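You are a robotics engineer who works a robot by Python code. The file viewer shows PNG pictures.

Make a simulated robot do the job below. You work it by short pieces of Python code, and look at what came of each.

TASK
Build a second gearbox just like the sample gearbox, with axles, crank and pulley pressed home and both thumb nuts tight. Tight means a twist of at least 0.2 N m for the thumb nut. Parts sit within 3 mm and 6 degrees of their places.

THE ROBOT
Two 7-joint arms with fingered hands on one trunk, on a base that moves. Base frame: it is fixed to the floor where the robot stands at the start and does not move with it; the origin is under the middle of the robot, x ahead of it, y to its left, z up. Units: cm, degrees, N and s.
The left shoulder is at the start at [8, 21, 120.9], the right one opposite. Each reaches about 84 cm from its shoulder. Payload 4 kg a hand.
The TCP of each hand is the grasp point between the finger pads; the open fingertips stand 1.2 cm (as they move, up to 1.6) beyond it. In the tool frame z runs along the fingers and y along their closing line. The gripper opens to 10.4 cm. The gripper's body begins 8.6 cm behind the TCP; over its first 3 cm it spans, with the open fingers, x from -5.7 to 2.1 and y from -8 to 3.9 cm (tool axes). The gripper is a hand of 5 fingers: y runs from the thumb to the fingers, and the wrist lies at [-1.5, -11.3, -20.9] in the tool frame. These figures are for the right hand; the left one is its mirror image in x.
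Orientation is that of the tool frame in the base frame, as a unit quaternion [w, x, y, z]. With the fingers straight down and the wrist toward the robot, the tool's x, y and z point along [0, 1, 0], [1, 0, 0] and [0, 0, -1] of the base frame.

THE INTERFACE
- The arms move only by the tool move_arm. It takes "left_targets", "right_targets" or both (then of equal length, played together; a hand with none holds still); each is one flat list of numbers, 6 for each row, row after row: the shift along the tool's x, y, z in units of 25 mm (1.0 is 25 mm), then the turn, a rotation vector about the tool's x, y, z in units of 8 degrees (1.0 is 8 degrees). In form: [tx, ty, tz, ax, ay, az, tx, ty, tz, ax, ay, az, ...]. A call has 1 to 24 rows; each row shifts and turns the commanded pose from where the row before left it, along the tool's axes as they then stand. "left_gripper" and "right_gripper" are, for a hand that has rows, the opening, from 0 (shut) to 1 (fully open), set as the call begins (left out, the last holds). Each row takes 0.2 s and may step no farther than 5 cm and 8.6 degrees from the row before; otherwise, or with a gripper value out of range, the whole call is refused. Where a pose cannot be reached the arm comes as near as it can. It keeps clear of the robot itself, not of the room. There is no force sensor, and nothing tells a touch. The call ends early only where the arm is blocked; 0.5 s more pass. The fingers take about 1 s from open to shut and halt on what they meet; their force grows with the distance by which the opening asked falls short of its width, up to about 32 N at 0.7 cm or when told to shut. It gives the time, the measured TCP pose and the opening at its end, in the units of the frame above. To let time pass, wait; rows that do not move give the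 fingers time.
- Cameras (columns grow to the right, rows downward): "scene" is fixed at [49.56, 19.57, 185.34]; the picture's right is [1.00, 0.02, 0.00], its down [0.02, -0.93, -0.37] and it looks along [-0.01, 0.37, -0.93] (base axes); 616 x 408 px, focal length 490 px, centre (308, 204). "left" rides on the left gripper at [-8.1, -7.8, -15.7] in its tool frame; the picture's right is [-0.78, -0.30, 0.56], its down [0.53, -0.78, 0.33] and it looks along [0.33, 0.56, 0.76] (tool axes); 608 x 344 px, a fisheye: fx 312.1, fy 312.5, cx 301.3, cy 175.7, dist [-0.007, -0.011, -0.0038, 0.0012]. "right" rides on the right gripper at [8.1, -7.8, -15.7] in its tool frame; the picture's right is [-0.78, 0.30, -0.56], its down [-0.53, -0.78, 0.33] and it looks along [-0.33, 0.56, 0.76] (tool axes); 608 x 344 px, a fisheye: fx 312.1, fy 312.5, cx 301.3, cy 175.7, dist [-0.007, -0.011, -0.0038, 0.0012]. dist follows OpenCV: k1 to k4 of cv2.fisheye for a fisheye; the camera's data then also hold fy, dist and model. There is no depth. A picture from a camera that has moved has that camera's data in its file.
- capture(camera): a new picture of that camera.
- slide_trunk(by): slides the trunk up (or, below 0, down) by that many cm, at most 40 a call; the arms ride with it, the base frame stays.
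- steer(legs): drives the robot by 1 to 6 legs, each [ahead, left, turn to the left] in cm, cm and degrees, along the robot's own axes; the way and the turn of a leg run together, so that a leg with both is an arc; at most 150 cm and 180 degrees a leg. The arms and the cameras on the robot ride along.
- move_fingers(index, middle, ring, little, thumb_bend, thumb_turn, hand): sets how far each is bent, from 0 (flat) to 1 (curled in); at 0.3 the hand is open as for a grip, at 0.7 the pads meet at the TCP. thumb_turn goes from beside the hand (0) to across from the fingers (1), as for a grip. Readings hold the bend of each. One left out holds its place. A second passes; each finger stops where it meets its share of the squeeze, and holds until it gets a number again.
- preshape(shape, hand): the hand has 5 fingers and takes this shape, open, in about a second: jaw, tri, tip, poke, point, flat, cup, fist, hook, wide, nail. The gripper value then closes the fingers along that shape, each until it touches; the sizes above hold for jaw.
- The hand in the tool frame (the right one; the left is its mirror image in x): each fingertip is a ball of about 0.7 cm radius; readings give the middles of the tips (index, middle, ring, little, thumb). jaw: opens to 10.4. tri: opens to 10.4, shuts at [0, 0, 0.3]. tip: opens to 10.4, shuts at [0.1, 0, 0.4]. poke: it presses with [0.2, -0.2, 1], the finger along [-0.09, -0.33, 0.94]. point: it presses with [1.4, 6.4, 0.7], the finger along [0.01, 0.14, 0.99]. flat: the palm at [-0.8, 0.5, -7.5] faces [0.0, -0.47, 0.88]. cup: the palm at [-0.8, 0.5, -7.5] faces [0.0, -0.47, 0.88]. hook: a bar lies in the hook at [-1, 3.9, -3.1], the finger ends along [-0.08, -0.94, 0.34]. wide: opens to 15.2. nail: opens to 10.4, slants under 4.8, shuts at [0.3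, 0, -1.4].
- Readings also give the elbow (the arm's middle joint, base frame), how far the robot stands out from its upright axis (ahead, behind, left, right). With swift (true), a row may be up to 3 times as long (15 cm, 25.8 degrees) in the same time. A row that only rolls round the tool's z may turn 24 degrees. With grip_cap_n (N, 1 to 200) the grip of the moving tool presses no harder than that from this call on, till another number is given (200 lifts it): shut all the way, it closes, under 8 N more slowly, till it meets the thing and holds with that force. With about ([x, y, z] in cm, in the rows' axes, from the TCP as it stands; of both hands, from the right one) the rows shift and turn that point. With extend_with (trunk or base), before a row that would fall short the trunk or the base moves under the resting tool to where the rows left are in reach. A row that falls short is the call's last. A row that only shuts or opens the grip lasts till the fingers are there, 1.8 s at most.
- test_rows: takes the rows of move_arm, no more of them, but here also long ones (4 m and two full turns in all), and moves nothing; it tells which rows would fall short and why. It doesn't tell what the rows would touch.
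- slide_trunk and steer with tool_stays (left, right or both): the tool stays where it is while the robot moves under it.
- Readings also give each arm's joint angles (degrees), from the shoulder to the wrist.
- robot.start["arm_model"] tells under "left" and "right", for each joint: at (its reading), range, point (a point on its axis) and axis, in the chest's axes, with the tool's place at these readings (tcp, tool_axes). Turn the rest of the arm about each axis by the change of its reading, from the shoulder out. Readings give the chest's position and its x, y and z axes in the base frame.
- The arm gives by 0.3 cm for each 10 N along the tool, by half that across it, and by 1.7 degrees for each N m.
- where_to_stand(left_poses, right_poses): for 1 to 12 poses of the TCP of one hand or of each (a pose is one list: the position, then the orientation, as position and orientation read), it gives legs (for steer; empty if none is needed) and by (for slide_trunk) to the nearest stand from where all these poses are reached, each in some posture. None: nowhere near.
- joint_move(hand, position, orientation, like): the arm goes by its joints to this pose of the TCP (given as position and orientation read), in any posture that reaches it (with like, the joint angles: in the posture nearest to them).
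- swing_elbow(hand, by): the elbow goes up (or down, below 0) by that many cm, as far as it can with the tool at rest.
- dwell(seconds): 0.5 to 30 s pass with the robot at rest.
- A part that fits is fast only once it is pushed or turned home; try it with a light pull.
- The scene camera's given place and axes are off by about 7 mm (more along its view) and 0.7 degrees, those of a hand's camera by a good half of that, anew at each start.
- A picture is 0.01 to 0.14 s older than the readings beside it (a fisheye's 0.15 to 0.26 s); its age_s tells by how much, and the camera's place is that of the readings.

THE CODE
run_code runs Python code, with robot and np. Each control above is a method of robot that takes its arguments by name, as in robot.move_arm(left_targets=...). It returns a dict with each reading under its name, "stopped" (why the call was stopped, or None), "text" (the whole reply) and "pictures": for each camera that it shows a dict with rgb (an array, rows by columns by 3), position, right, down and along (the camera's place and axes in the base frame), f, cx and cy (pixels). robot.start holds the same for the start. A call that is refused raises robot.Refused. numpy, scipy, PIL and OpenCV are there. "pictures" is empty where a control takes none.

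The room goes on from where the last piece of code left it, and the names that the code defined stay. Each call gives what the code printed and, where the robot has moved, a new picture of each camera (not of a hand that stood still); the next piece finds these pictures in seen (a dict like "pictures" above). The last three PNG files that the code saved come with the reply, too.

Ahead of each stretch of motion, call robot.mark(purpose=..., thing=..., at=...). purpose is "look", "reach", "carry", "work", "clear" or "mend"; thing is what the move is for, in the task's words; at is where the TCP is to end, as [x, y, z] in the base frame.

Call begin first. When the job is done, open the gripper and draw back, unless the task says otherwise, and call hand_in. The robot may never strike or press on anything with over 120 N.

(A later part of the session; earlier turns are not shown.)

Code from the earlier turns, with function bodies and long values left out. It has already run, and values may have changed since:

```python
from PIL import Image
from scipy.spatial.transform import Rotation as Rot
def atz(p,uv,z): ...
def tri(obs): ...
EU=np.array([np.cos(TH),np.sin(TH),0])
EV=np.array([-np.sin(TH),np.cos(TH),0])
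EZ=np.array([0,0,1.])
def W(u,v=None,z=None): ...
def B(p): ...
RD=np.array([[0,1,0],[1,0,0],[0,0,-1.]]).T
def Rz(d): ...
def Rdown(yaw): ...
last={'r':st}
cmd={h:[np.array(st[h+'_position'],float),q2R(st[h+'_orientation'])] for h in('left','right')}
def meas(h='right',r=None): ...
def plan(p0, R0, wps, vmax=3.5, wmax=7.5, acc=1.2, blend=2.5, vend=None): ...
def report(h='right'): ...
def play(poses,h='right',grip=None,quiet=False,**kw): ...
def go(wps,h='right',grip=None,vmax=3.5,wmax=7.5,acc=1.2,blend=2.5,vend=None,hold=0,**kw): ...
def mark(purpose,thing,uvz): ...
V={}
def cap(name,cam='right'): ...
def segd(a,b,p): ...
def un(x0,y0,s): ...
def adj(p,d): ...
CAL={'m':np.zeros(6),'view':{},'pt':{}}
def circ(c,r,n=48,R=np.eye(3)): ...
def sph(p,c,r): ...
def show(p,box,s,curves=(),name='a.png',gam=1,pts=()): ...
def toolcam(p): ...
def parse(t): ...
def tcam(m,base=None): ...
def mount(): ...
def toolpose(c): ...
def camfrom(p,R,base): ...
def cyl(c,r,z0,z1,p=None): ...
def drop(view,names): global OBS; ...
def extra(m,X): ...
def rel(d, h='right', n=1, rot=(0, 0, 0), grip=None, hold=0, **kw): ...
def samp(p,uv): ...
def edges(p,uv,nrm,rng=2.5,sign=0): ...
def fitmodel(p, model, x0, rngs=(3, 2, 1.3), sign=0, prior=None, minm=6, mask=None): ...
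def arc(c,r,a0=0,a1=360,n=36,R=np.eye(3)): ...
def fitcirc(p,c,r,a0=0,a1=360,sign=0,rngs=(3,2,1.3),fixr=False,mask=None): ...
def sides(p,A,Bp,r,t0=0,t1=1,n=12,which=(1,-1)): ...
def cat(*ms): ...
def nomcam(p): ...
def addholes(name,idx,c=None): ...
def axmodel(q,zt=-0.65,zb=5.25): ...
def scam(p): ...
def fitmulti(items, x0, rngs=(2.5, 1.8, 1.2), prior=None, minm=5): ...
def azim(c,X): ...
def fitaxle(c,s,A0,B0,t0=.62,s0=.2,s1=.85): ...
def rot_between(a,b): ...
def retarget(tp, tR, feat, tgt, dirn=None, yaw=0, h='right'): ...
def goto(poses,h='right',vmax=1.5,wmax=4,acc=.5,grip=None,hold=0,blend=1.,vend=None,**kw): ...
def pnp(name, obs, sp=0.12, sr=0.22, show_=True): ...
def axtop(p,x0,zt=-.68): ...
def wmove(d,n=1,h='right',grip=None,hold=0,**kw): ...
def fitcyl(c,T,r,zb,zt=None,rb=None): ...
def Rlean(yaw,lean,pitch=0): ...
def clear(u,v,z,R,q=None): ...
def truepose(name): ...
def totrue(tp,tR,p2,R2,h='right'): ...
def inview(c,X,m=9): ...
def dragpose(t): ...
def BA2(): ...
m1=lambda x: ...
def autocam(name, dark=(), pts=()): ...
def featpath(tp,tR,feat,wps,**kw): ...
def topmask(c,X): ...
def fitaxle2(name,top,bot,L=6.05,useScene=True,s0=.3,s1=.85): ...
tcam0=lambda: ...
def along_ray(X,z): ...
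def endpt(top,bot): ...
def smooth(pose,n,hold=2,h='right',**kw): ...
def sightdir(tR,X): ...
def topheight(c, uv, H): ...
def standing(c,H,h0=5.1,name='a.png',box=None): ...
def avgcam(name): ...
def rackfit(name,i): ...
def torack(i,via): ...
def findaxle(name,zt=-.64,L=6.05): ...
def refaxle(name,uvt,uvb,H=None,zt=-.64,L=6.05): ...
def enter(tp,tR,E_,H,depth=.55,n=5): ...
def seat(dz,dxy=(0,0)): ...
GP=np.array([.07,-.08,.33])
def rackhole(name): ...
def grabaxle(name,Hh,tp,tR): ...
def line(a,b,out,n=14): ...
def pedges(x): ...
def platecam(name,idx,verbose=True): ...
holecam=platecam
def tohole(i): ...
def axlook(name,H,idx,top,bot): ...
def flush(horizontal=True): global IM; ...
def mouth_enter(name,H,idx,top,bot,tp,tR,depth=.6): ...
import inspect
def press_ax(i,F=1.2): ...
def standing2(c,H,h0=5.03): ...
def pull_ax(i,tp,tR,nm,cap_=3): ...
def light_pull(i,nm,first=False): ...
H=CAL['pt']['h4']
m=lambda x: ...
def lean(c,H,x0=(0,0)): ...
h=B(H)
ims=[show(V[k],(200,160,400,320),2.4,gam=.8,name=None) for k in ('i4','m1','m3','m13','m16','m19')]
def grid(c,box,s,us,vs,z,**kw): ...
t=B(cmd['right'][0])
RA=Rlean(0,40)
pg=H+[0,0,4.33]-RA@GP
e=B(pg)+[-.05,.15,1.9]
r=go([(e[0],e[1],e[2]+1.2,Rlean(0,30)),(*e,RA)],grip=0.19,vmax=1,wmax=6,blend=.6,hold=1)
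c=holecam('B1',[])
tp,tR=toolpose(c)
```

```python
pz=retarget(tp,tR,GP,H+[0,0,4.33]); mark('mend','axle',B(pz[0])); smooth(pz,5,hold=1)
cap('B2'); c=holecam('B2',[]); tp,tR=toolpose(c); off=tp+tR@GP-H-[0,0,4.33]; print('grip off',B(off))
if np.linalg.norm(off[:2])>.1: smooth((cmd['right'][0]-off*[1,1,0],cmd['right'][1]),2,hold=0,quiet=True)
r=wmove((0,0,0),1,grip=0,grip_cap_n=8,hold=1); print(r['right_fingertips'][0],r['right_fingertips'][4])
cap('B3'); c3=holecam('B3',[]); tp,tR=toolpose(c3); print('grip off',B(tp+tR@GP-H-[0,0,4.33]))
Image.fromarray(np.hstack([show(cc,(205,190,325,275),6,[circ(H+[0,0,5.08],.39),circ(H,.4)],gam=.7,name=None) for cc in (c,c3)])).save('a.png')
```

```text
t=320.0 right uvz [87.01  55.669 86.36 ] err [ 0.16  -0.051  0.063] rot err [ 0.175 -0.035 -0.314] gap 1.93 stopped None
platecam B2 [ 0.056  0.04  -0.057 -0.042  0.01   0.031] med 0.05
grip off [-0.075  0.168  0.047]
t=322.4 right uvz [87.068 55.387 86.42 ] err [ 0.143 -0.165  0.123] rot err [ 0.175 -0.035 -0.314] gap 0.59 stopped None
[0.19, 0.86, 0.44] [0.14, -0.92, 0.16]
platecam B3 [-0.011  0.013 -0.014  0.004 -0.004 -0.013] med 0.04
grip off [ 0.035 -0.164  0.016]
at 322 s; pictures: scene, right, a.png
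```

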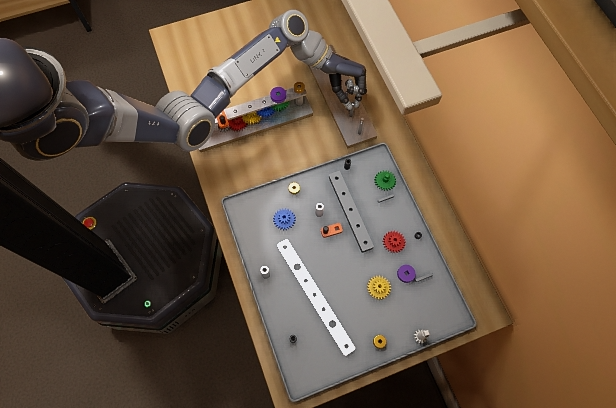

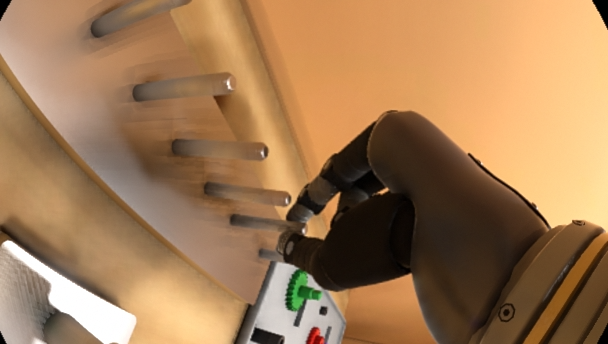

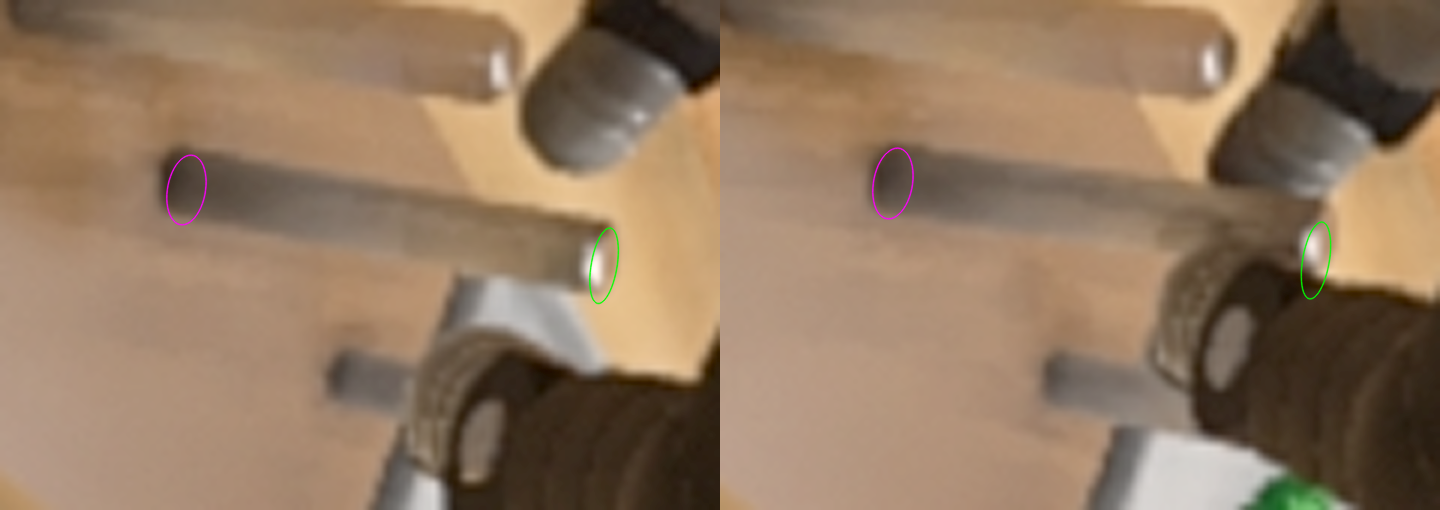

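```python
AD=tR.T@(-EZ); AP=tR.T@(H+[0,0,4.33]-tp); print('axle dir, pinch pt in tool',AD,AP)
t=B(cmd['right'][0]); RB=Rlean(0,-40); e=B(W(77.15,38.95,84.3)-RB@AP)
mark('mend','axle',e)
ps=plan(*cmd['right'],[(W(t[0],t[1],t[2]+2.4),cmd['right'][1])],1.0,4,.5,vend=1.0)
ps+=plan(*ps[-1],[(W(t[0]-1.5,t[1],t[2]+4.5),RA),(W(80,50,91.5),Rlean(0,20)),(W(77.2,41,88.5),Rlean(0,-25)),(W(e[0],e[1],e[2]+1),RB),(W(*e),RB)],2.2,6,.8,2,vend=.25)
r=play(ps+[ps[-1]]); print(r['right_fingertips'][0],r['right_fingertips'][4])
cap('B4'); c=avgcam('B4'); tp,tR=toolpose(c)
rk=np.array([W(75.75,30,82.065),W(75.75,42.45,82.065),W(78.6,42.45,82.065),W(78.6,30,82.065)])
def poly(P,n=10): return np.vstack([np.linspace(P[i],P[i+1],n) for i in range(len(P)-1)])
def acirc(c0,d,r):
    a=np.cross(d,[.3,.5,.8]); a/=np.linalg.norm(a); b=np.cross(d,a); t=np.linspace(0,2*np.pi,33)[:,None]; return c0+r*(a*np.cos(t)+b*np.sin(t))
show(c,(195,180,345,300),7,[poly(rk),circ(CAL['pt']['r0'],.47),acirc(tp+tR@(AP+5.32*AD),tR@AD,.39),acirc(tp+tR@(AP-.75*AD),tR@AD,.39)],gam=.8);
```

```text
axle dir, pinch pt in tool [0.641 0.    0.768] [ 0.206 -0.116  0.238]
STOPPED time_s: 325.5
left_position: [-4.81, 118.61, 109.16]
left_orientation: [0.0, 0.412, 0.911, -0.001]
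left_finger_gap: 10.36
left_shape: jaw
left_bend: [0.3, 0.3, 0.3, 0.3, 0.3, 0.97]
left_fingertips: [[-0.51, 5.81, 0.28], [1.09, 5.94, 0.41], [2.79, 5.98, 0.03], [4.3, 5.63, -1.89], [-0.04, -5.9, 0.2]]
left_joint angles: [85.5, 50.3, -48.0, 120.6, 59.2, -103.4, 4.4]
left_elbow: [-30.45, 102.95, 106.47]
right_position: [57.86, 87.83, 82.87]
right_orientation: [0.311, 0.542, 0.762, -0.171]
right_finger_gap: 0.0
right_shape: tip
right_bend: [0.65, 1.0, 1.0, 1.0, 0.72, 1.0]
right_fingertips: [[0.05, 0.91, 0.46], [-0.87, -0.33, -5.87], [-2.49, -0.49, -6.5], [-3.67, -0.61, -6.99], [0.16, 0.15, 0.11]]
right_joint angles: [-9.8, 48.0, -10.2, 25.8, -52.1, -67.9, 43.6]
right_elbow: [25.05, 70.4, 105.22]
right joints allow a turn about the tool's z of: [10.0, -70.0]
trunk travel left (down, up): [-64.4, 19.6]
robot x, y, heading: [-8.2, 65.16, 40.9]
stands out: [70.4, 27.0, 50.6, 28.3]
chest position: [-8.18, 65.42, 126.87]
chest axes: [[0.751, 0.6603, -0.0019], [-0.6603, 0.751, -0.0013], [0.0006, 0.0022, 1.0]]
stopped in row 11 (right hand): the arm was blocked; the commanded pose is now the measured one
t=325.5 right uvz [ 99.046  86.549 -25.069] err [  3.094   5.484 -16.917] rot err [-4.148 -1.423 -1.859] gap 0.0 stopped stopped in row 11 (right hand): the arm was blocked; the commanded pose is now the measured one
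[0.05, 0.91, 0.46] [0.16, 0.15, 0.11]
at 326 s; pictures: scene, right, a.png
```

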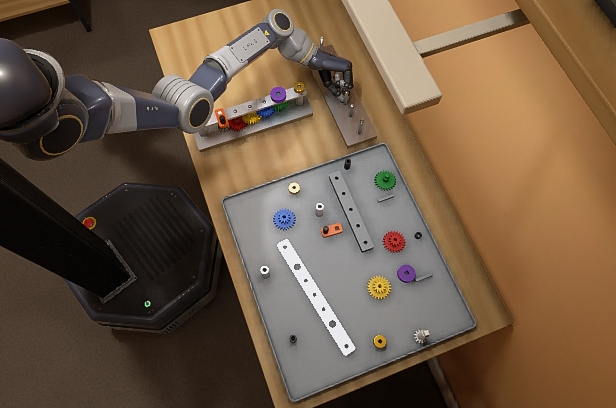

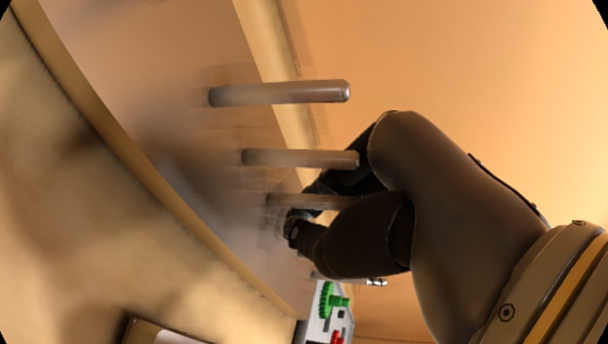

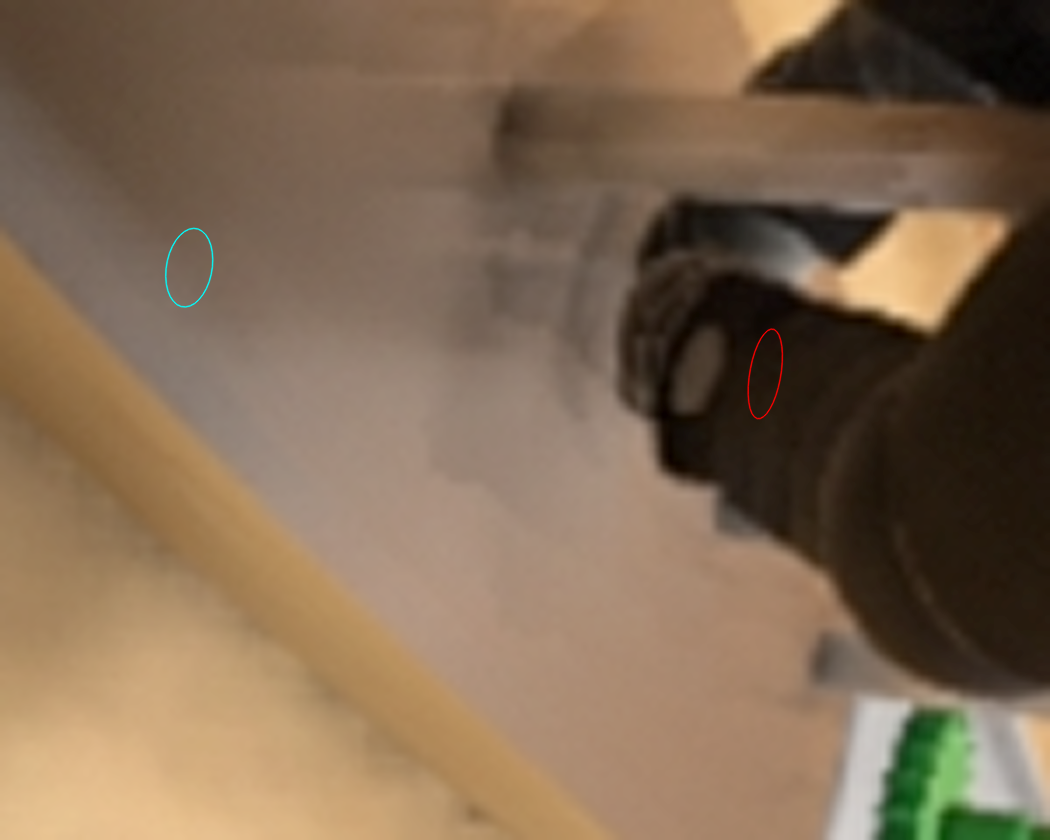

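```python
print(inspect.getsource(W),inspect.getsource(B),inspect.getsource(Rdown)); print(EU,EV,EZ)
RB=np.c_[EU,EV,EZ]
print(B(meas()[0]), B(CAL['pt']['h4']))
for p,R in ps[:14]: print(B(p).round(2),end=' ')
print(); print(last['r']['text'][-300:])
```

```text
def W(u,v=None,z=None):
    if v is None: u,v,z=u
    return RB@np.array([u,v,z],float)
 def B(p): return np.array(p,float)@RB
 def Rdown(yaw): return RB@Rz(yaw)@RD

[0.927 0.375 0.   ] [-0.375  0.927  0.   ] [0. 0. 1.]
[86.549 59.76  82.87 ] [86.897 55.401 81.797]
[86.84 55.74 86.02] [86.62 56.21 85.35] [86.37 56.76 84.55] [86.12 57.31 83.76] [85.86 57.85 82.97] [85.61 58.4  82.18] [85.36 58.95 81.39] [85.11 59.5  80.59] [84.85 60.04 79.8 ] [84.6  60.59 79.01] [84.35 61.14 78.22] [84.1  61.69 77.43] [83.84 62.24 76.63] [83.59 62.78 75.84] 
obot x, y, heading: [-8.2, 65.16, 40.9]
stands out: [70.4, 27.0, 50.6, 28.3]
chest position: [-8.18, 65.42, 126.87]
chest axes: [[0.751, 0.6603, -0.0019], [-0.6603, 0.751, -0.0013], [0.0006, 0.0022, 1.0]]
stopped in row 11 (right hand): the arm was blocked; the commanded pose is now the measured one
at 326 s; pictures: none, as the robot has not moved
```

```python
cmd['right']=[np.array(x) for x in meas()[:2]]
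cap('B5'); c=avgcam('B5'); 
show(c,(0,0,608,344),2.4,[(circ(CAL['pt']['h%d'%i]+[0,0,z],.39),k) for i in range(5) for k,z in enumerate((0,5.08))]+[(circ(CAL['pt'][s] if s in CAL['pt'] else W(86.89,50.07,88.34),.39),2) for s in ('sB',)]+[poly(np.array([W(82.8,47.7,81.8),W(82.8,77.3,81.8),W(90.85,77.3,81.8),W(90.85,47.7,81.8),W(82.8,47.7,81.8)]),40)],gam=.6)
s=robot.capture(camera='scene')['pictures']['scene']; sc_=scam(s)
show(sc_,(280,20,400,160),8,[(circ(CAL['pt']['h%d'%i]+[0,0,z],.39),k) for i in range(5) for k,z in enumerate((0,5.08))]+[poly(np.array([W(82.8,47.7,81.8),W(82.8,77.3,81.8),W(90.85,77.3,81.8),W(90.85,47.7,81.8),W(82.8,47.7,81.8)]),40)],'b.png',gam=.7);
```

```text
at 326 s; pictures: a.png, b.png
```

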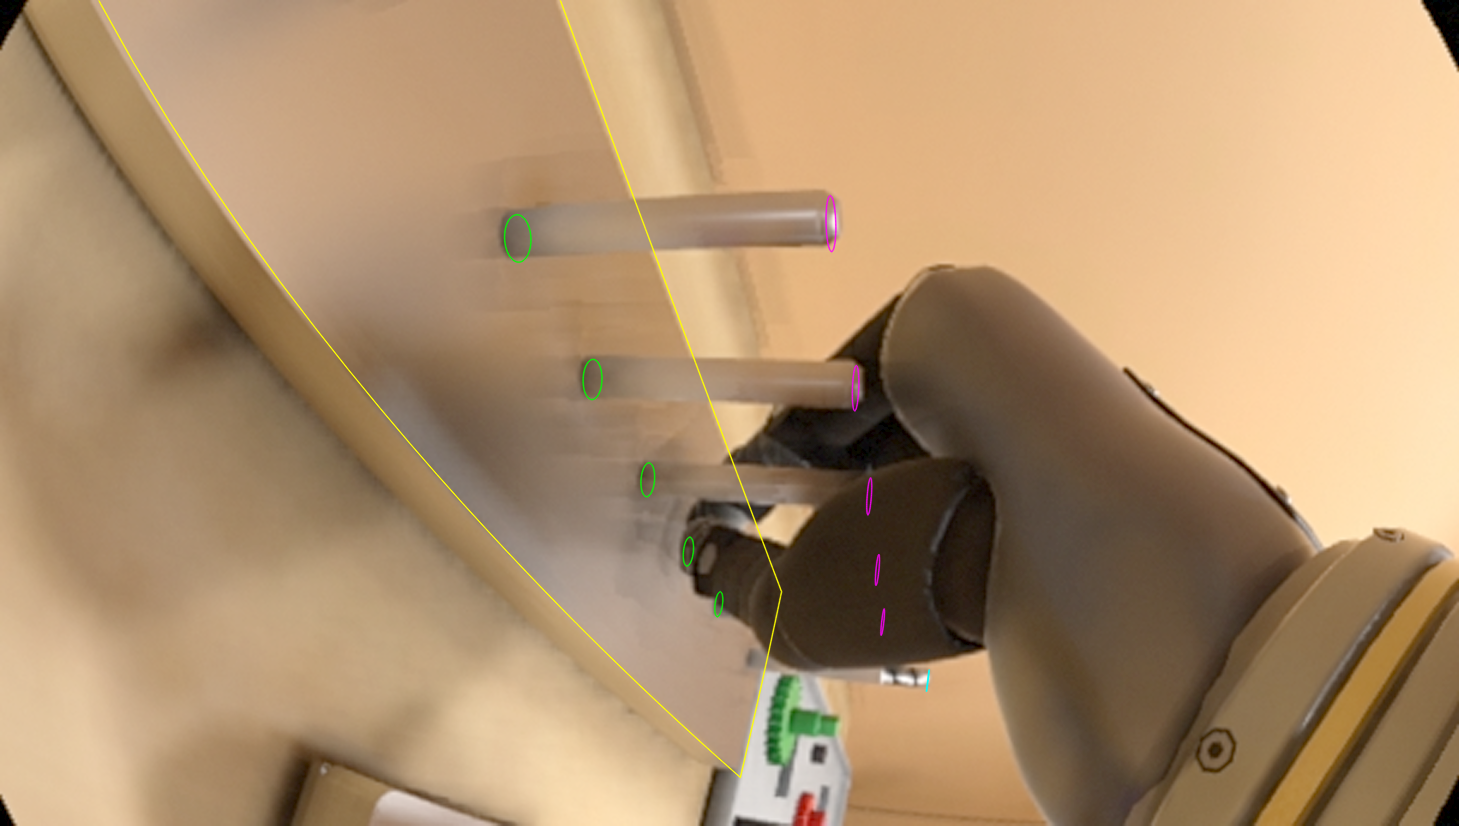

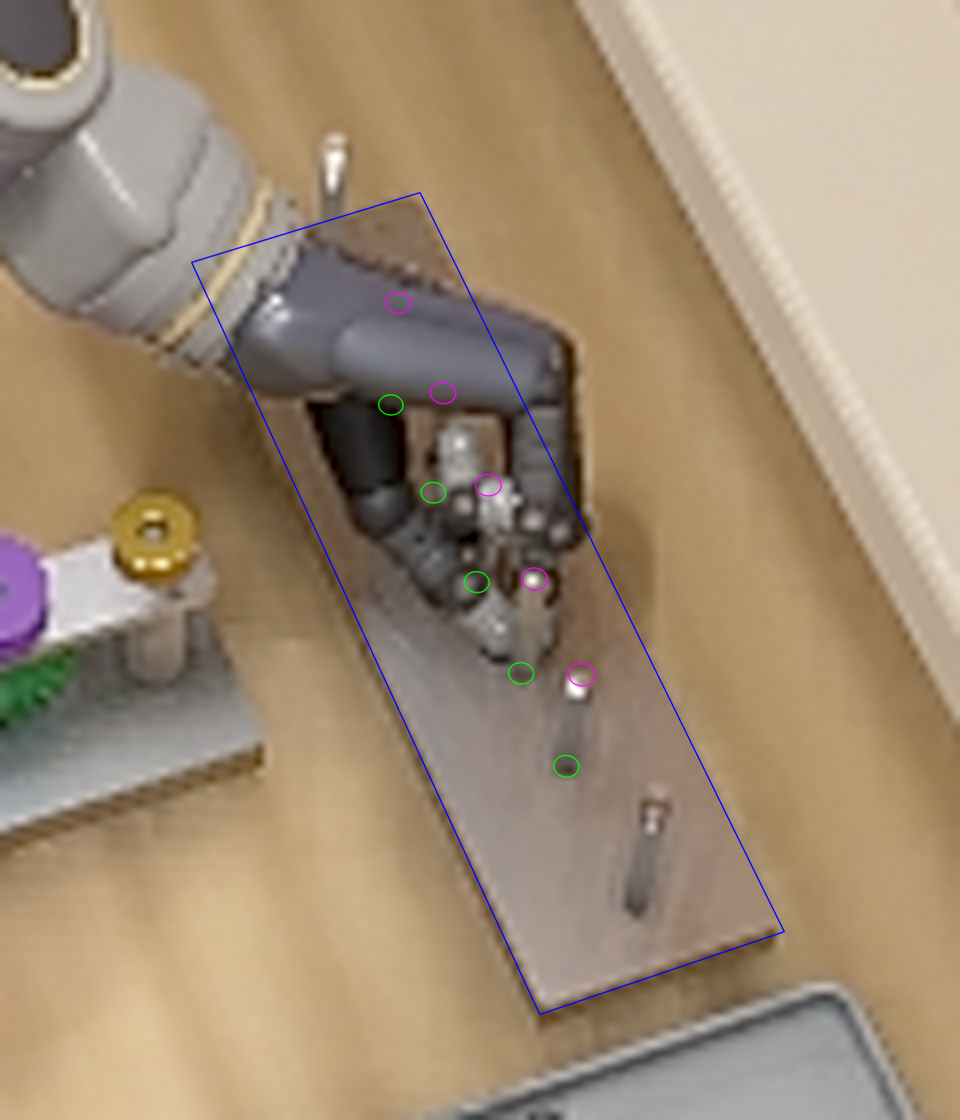

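```python
_play0=play
def play(poses,h='right',grip=None,quiet=False,**kw):
    # guard: bench frame intact, and no aim below the table or outside the work area
    assert np.allclose(W(1,0,0),EU) and np.allclose(W(0,0,1),[0,0,1]) and np.allclose(B(EV),[0,1,0])
    P=np.array([[p@EU,p@EV,p[2]] for p,R in poses])
    if h=='right': assert P[:,2].min()>80.9 and P[:,2].max()<101 and P[:,0].min()>45 and P[:,0].max()<92 and P[:,1].min()>-4 and P[:,1].max()<80,P.round(1)
    return _play0(poses,h,grip,quiet,**kw)
_RBF=RB.copy(); _RBF.setflags(write=False)
def W(u,v=None,z=None):
    if v is None: u,v,z=u
    return _RBF@np.array([u,v,z],float)
def B(p): return np.array(p,float)@_RBF
def Rdown(yaw): return _RBF@Rz(yaw)@RD
print(B(cmd['right'][0]),B(cmd['right'][1].T).round(2))
mark('mend','axle',B(cmd['right'][0])+[0.2,0,.5]); r=wmove((0.1,0,.5),3,grip=0.25,hold=2); print(r['right_fingertips'],r['right_bend'])
cap('B6'); c=avgcam('B6')
show(c,(190,70,420,300),4,[(circ(CAL['pt']['h%d'%i]+[0,0,z],.39),k) for i in range(5) for k,z in enumerate((0,5.08))],gam=.6);
```

```text
[86.549 59.76  82.87 ] [[ 0.07  0.75 -0.66]
 [ 1.   -0.02  0.08]
 [ 0.04 -0.66 -0.75]]
t=327.0 right uvz [86.397 59.519 83.16 ] err [-0.251 -0.241 -0.21 ] rot err [-0.28   0.96  -0.442] gap 2.86 stopped None
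[[0.03, 2.06, 0.34], [-0.84, -0.39, -4.76], [-2.53, -0.57, -5.7], [-3.76, -0.82, -6.3], [-0.01, -2.03, 0.18]] [0.59, 0.93, 0.96, 0.97, 0.59, 1.0]
at 327 s; pictures: scene, right, a.png
```

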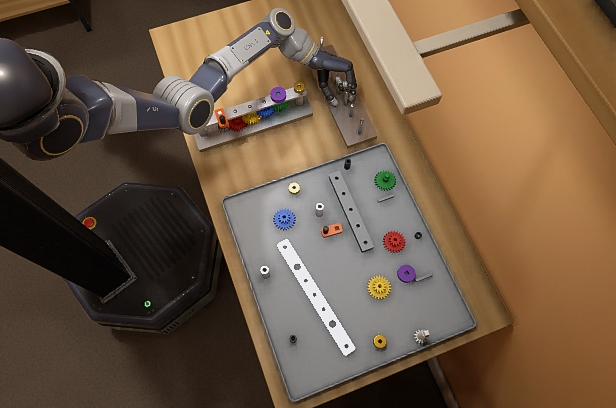

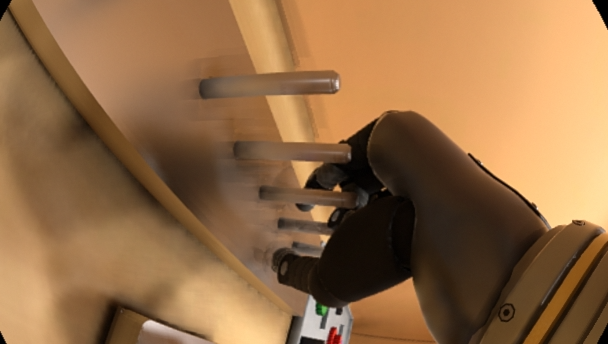

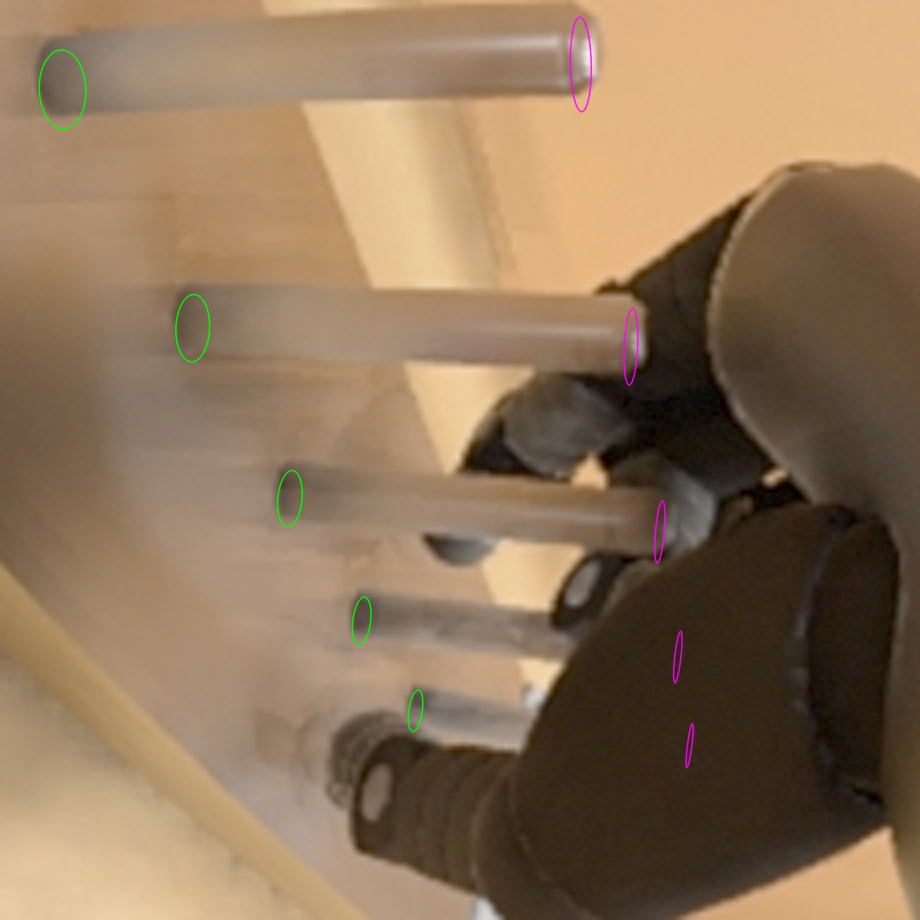

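```python
t=B(cmd['right'][0]); mark('mend','axle',(h[0],t[1],88.8))
r=go([(t[0]+.15,t[1],t[2]+1.5),(t[0]+.2,t[1],88.8,RA)],vmax=.8,acc=.3,blend=.5,hold=1)
cap('B7'); c=holecam('B7',[]); tp,tR=toolpose(c)
for i in range(5):
    Hi=CAL['pt']['h%d'%i]; print(i,standing2(c,Hi,5.08),lean(c,Hi)[0])
show(c,(90,30,330,290),4,[(circ(CAL['pt']['h%d'%i]+[0,0,z],.39),k) for i in range(5) for k,z in enumerate((0,5.08))],gam=.8);
```

```text
t=329.2 right uvz [86.663 59.563 88.63 ] err [-0.186 -0.197 -0.17 ] rot err [-0.243  1.041 -0.233] gap 2.84 stopped None
platecam B7 [-0.083  0.078  0.147  0.094  0.02  -0.161] med 0.06
0 None [-0.028 -0.018 -0.019]
1 (array([ 5.152, -0.03 ]), 16, np.float64(0.41039336924364045), np.float64(151.5393240211547)) [ 0.003 -0.01  -0.019]
2 (array([ 5.168, -0.016]), 16, np.float64(0.37639086742689176), np.float64(142.81526001840794)) [-0.005 -0.002 -0.02 ]
3 (array([ 5.188, -0.051]), 11, np.float64(0.1405930612358216), np.float64(137.0612238933972)) [ 0.005 -0.001 -0.018]
4 None [-0.226  0.012 -0.034]
at 329 s; pictures: scene, right, a.png
```

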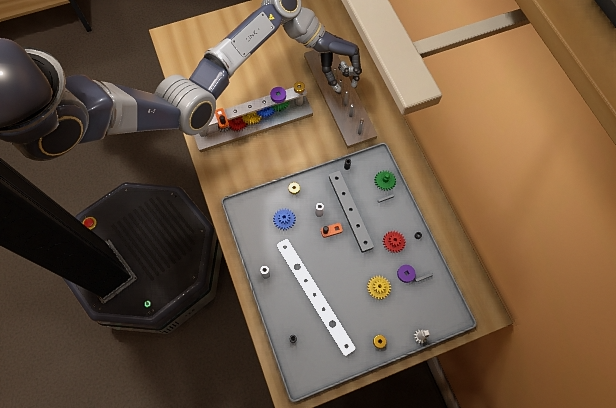

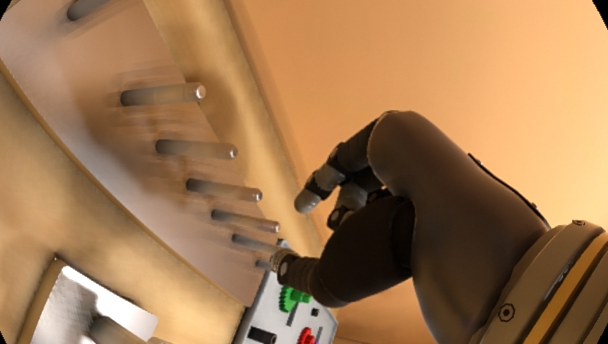

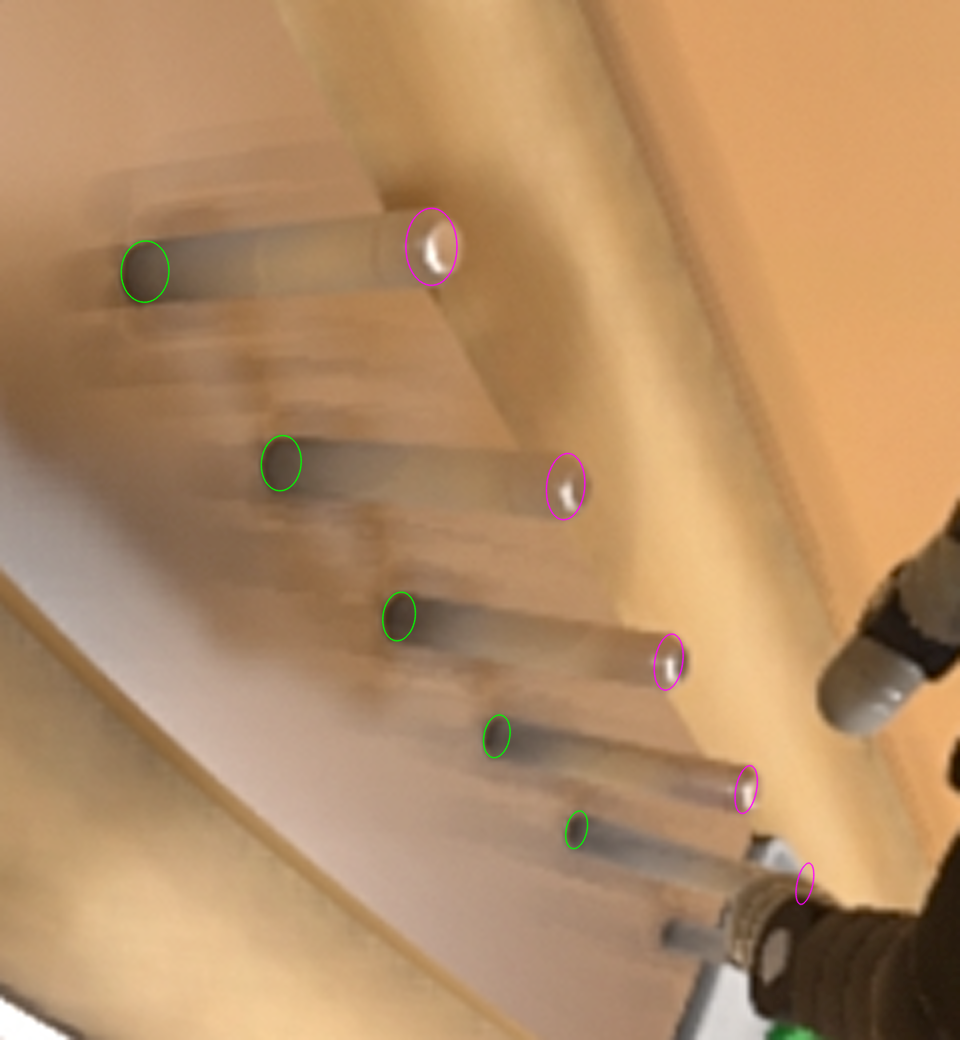

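```python
pm,Rm=meas()[:2]
print(np.degrees(B(Rot.from_matrix(Rm@cmd['right'][1].T).as_rotvec())), np.degrees(Rot.from_matrix(cmd['right'][1].T@Rm).as_rotvec()))
```

```text
[-0.243  1.041 -0.233] [ 0.948 -0.243 -0.491]
at 329 s; pictures: none, as the robot has not moved
```

```python
cmd['right']=[cmd['right'][0]+W(-.3,-.07,-.28),Rot.from_rotvec(W(np.radians([-.42,1.08,.08]))).as_matrix()@cmd['right'][1]]; report()
e=B(pg)+[-.15,0,1.7]; mark('mend','axle',e); r=go([(*e,RA)],grip=0.19,vmax=1.2,acc=.5,hold=1)
cap('B8'); c=holecam('B8',[]); tp,tR=toolpose(c); x,ee,res=lean(c,H); print(x,res,standing2(c,H,5.08))
s=robot.capture(camera='scene')['pictures']['scene']; sc_=scam(s)
Image.fromarray(np.hstack([show(c,(195,195,315,275),7,[circ(H+[0,0,5.08],.39),circ(H,.4)],gam=.7,name=None,pts=ee),show(sc_,(335,85,375,135),11.2,[circ(CAL['pt']['h%d'%i]+[0,0,5.15],.39) for i in (3,4)],gam=.7,name=None)])).save('a.png')
```

```text
t=329.2 right uvz [86.663 59.563 88.63 ] err [ 0.114 -0.127  0.11 ] rot err [ 0.174 -0.04  -0.315] gap 2.84 stopped None
t=330.9 right uvz [86.922 55.424 88.24 ] err [ 0.095 -0.135  0.116] rot err [ 0.013 -0.179 -0.059] gap 1.95 stopped None
platecam B8 [ 0.086 -0.005 -0.02  -0.027  0.025  0.051] med 0.03
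[-0.269 -0.047  0.077] 0.19217609510662725 (array([ 5.119, -0.165]), 14, np.float64(0.13900127403589174), np.float64(137.25544109282353))
at 331 s; pictures: scene, right, a.png
```

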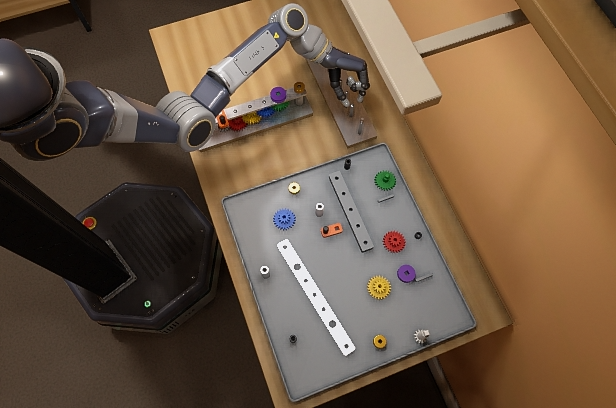

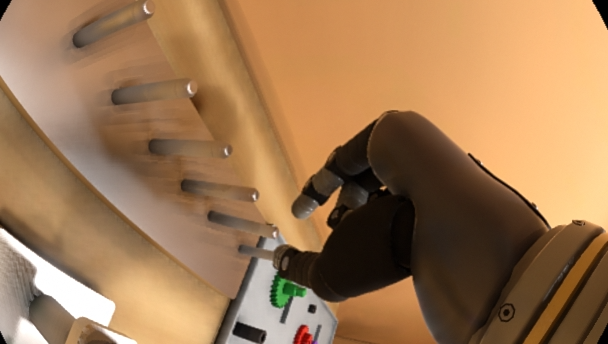

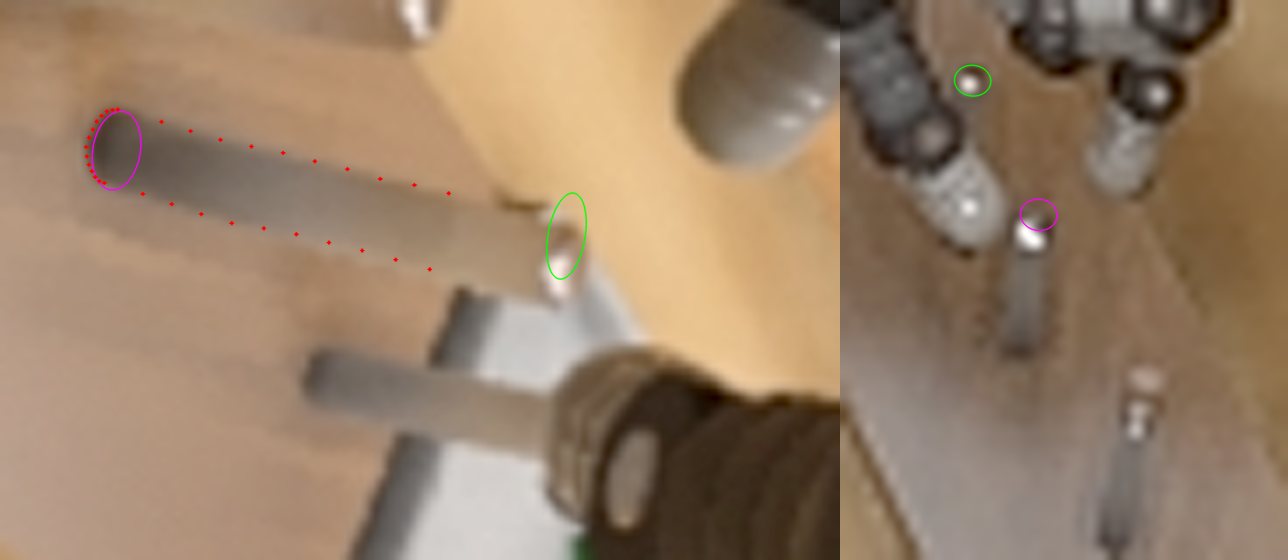

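```python
TG=H+W(-.08,-.11,4.33)
pz=retarget(tp,tR,GP,TG+W(0,-.06,0)); mark('mend','axle',B(pz[0])); smooth(pz,5,hold=1)
cap('B9'); c=holecam('B9',[]); tp,tR=toolpose(c); off=tp+tR@GP-TG; print('grip off',B(off))
if abs(B(off)[1])>.13: smooth((cmd['right'][0]-.6*off*[1,1,0],cmd['right'][1]),2,hold=0,quiet=True)
r=wmove((0,0,0),1,grip=0,grip_cap_n=8,hold=1); print(r['right_fingertips'][0],r['right_fingertips'][4])
cap('B10'); c3=holecam('B10',[]); tp,tR=toolpose(c3); print('grip off',B(tp+tR@GP-TG))
Image.fromarray(np.hstack([show(cc,(205,190,325,275),6,[circ(H+[0,0,5.08],.39),circ(H,.4)],gam=.7,name=None) for cc in (c,c3)])).save('a.png')
```

```text
t=332.5 right uvz [86.949 55.198 86.29 ] err [ 0.236 -0.31   0.103] rot err [ 0.035 -0.212 -0.149] gap 1.95 stopped None
platecam B9 [-0.028  0.069 -0.018 -0.059 -0.029 -0.012] med 0.04
grip off [-0.014 -0.246 -0.101]
t=334.8 right uvz [86.935 55.538 86.34 ] err [ 0.214 -0.118  0.153] rot err [ 0.035 -0.212 -0.149] gap 0.37 stopped None
[0.1, 0.9, 0.45] [-0.02, -1.02, 0.28]
platecam B10 [ 0.007  0.032 -0.027 -0.     0.004 -0.005] med 0.04
grip off [-0.035  0.111 -0.089]
at 335 s; pictures: scene, right, a.png
```

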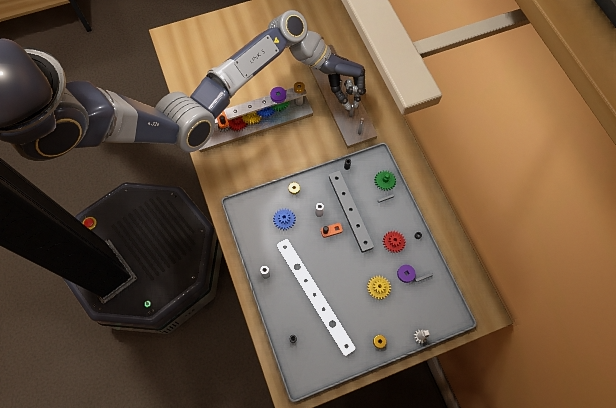

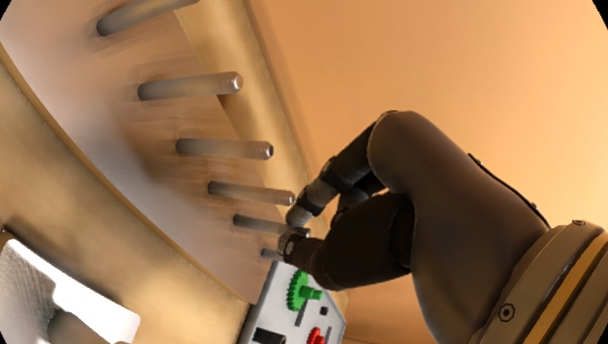

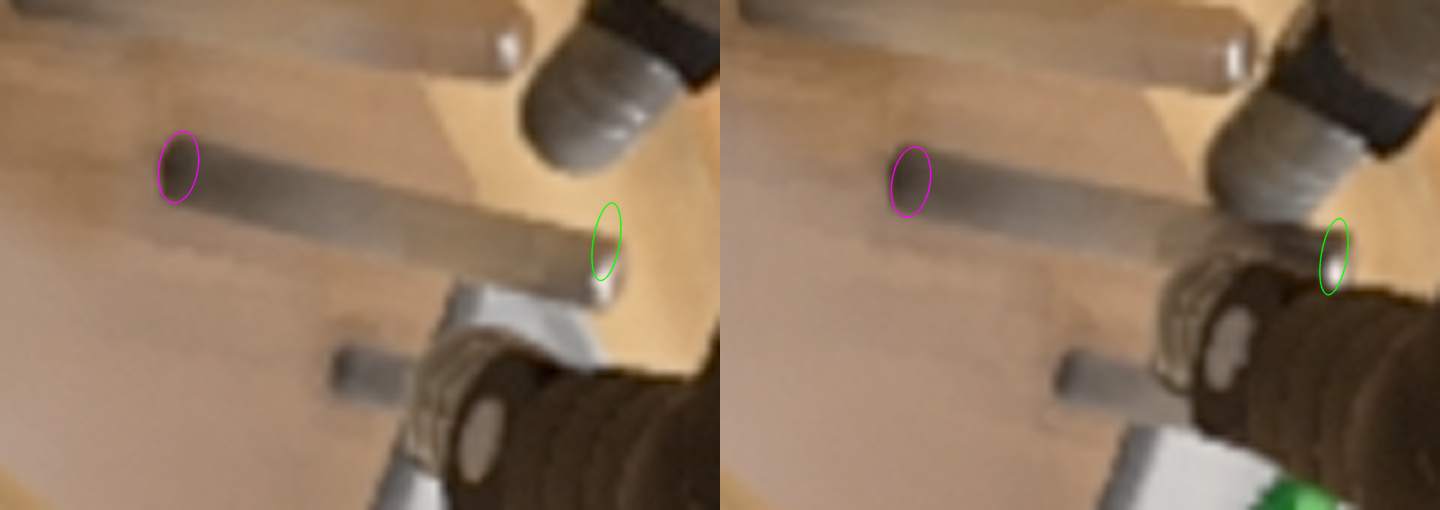

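```python
axD=tR.T@(-EZ); axP=tR.T@(H+W(-.05,-.06,4.25)-tp); print('axle dir, pinch pt in tool',axD,axP)
t=B(cmd['right'][0]); R_lay=Rlean(0,-40); e=B(W(77.15,38.95,84.4)-R_lay@axP)
ps=plan(*cmd['right'],[(W(t[0],t[1],t[2]+2.4),cmd['right'][1])],1.0,4,.5,vend=1.0)
ps+=plan(*ps[-1],[(W(t[0]-1.5,t[1],t[2]+4.5),RA),(W(80,50,91.5),Rlean(0,20)),(W(77.2,41,88.5),Rlean(0,-25)),(W(e[0],e[1],e[2]+1),R_lay),(W(*e),R_lay)],2.2,6,.8,2,vend=.25)
for p,R in ps: print(B(p).round(1),B(p+R@(axP+5.4*axD)).round(1))
assert min(p[2] for p,R in ps)>84 and ps[2][0][2]>t[2]
```

```text
axle dir, pinch pt in tool [ 0.642 -0.003  0.767] [ 0.018 -0.015  0.363]
[86.7 55.7 86.4] [86.7 55.4 80.8]
[86.7 55.7 87.1] [86.7 55.4 81.4]
[86.7 55.7 87.8] [86.7 55.4 82.1]
[86.7 55.7 88.6] [86.7 55.4 82.9]
[86.4 55.7 89. ] [86.4 55.4 83.3]
[85.6 55.6 90.1] [85.6 55.4 84.4]
[84.2 54.6 90.8] [84.2 54.7 85.1]
[82.8 53.  91.1] [82.7 53.7 85.4]
[81.3 51.4 91.3] [81.3 52.7 85.7]
[80.1 49.9 91.3] [80.1 51.7 85.9]
[79.6 48.7 91.1] [79.6 51.  85.9]
[79.2 47.5 90.7] [79.2 50.4 85.7]
[78.8 46.3 90.3] [78.8 49.7 85.7]
[78.5 45.1 89.9] [78.4 48.9 85.7]
[78.1 43.9 89.5] [78.1 48.2 85.7]
[77.7 42.7 89.1] [77.7 47.3 85.7]
[77.4 41.6 88.6] [77.4 46.5 85.8]
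[77.2 40.5 87.9] [77.2 45.7 85.5]
[77.2 39.6 86.8] [77.1 45.  85. ]
[77.2 38.8 85.8] [77.1 44.4 84.5]
[77.2 38.7 84.9] [77.1 44.3 83.7]
[77.2 38.7 84.7] [77.1 44.3 83.5]
at 335 s; pictures: none, as the robot has not moved
```

```python
mark('mend','axle',e)
r=play(ps+[ps[-1]]); print(r['right_fingertips'][0],r['right_fingertips'][4])
cap('B11'); c=avgcam('B11'); tp,tR=toolpose(c)
rk=np.array([W(75.75,30,82.065),W(75.75,42.45,82.065),W(78.6,42.45,82.065),W(78.6,30,82.065)])
show(c,(195,180,345,300),7,[poly(rk),circ(CAL['pt']['r0'],.47),acirc(tp+tR@(axP+5.24*axD),tR@axD,.39),acirc(tp+tR@(axP-.83*axD),tR@axD,.39)],gam=.8);
```

```text
t=340.6 right uvz [77.3   38.658 84.56 ] err [ 0.136 -0.046 -0.106] rot err [ 0.299 -0.354  0.017] gap 0.0 stopped None
[0.18, 0.28, 0.45] [-0.02, -0.71, 0.35]
at 341 s; pictures: scene, right, a.png
```

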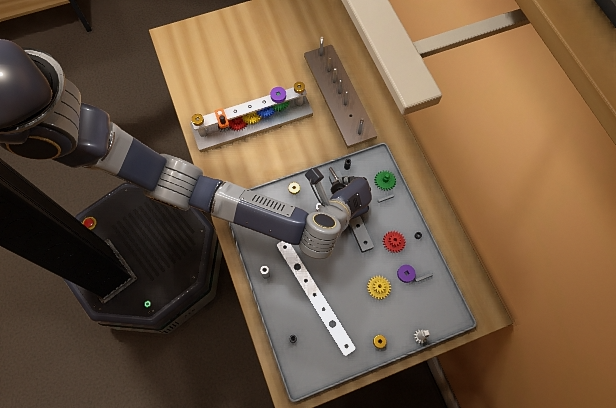

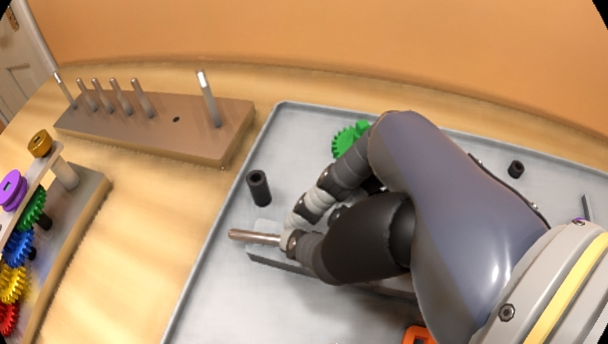

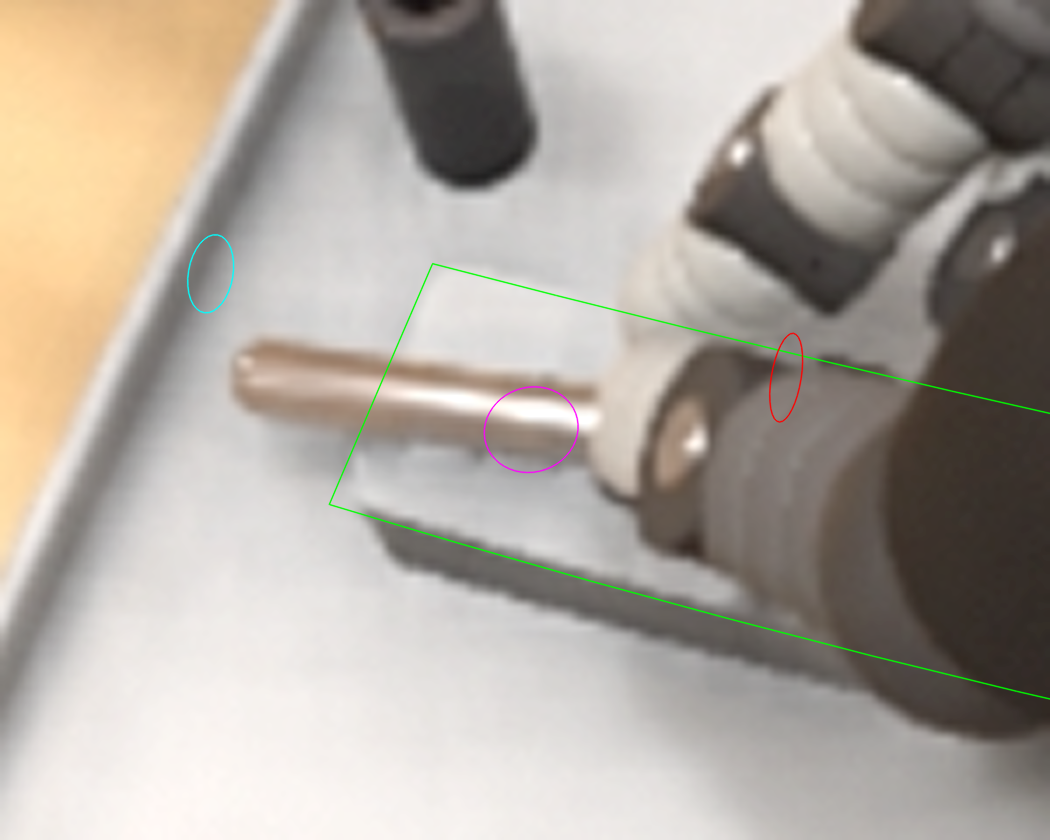

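```python
g=un(195,180,7)
for z in (82.45,83,83.5): print(z,B(atz(c,g(240,375),z)),B(atz(c,g(590,422),z)))
s=robot.capture(camera='scene')['pictures']['scene']; sc_=scam(s)
show(sc_,(305,150,375,210),14,[poly(rk)],gam=.7); print(last['r']['right_fingertips'])
```

```text
82.45 [76.657 43.733 82.45 ] [77.184 40.133 82.45 ]
83 [76.449 43.469 83.   ] [76.96  39.973 83.   ]
83.5 [76.259 43.228 83.5  ] [76.757 39.828 83.5  ]
[[0.18, 0.28, 0.45], [-0.94, -0.41, -5.12], [-2.49, -0.7, -5.94], [-3.58, -0.77, -6.54], [-0.02, -0.71, 0.35]]
at 341 s; pictures: a.png
```

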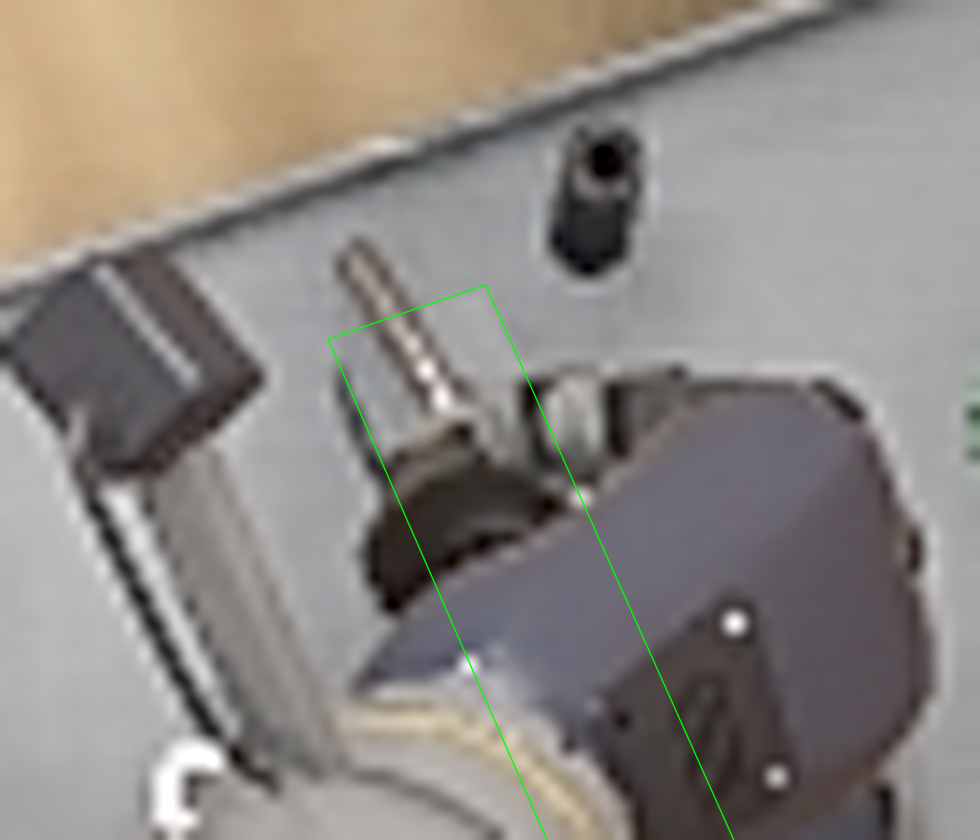

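```python
g2=un(305,150,14)
print('scene',B(atz(sc_,g2(345,248),82.45)),B(atz(sc_,g2(450,410),82.45)))
print('tri',B(tri([(c,g(240,375)),(sc_,g2(345,248))])[0]) if False else '')
# rack corner seen by hand camera
print('hand cam rack corners',B(atz(c,g(352,505),82.065)),B(atz(c,g(440,270),82.065)))
def lying(c,x0,z=82.455,fr=(.05,.55)):
    # x: u,v of tip B, angle (deg) of the axis
    def m(x):
        d=W(-np.sin(np.radians(x[2])),np.cos(np.radians(x[2])),0); b=W(x[0],x[1],z)
        return sides(c,b-.15*d,b-6.15*d,.39,fr[0],fr[1],12)
    x,e,res=fitmodel(c,m,x0,rngs=(2,1.3),sign=0,prior=lambda x:np.array([(x[1]-x0[1])/.02]))
    return x,e,res
x,ee,res=lying(c,[76.66,43.73,8]); print(x,res)
x,ee2,res=lying(sc_,[76.66,43.73,8],fr=(.05,.5)); print(x,res)
```

```text
scene [76.562 43.743 82.45 ] [77.087 40.356 82.45 ]
tri 
hand cam rack corners [75.811 42.22  82.065] [78.547 42.339 82.065]
[76.659 43.73   7.375] 0.1667420966389221
[76.536 43.73  12.888] 0.25548101820684577
at 341 s; pictures: none, as the robot has not moved
```

```python
R_pk=Rlean(8,28); GP2=np.array([0.12,-0.08,0.24]); PB=W(76.69,43.2,82.455)
e=B(PB-R_pk@GP2)+[-.1,.13,2.0]; t=B(cmd['right'][0]); print(e); mark('mend','axle',e)
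r=go([(t[0],t[1]+.8,t[2]+1.8,Rlean(0,-32)),(76.8,42,87,Rlean(5,5)),(e[0],e[1],e[2]+1,R_pk),(*e,R_pk)],grip=0.19,vmax=1.5,wmax=7,acc=.6,blend=1.2,vend=.25,hold=1)
cap('C1'); c=avgcam('C1'); tp,tR=toolpose(c)
dA=W(-np.sin(np.radians(8)),np.cos(np.radians(8)),0); TB=W(76.6,43.8,82.455)
show(c,(220,190,360,300),8,[poly(rk),circ(CAL['pt']['r0'],.47),acirc(TB-.13*dA,dA,.39),circ(CAL['pt']['spL'],.73)],gam=.8);
```

```text
[76.668 43.348 84.723]
t=344.1 right uvz [76.828 43.281 84.8  ] err [ 0.16  -0.066  0.077] rot err [ 0.484  0.001 -0.293] gap 1.9 stopped None
at 344 s; pictures: scene, right, a.png
```

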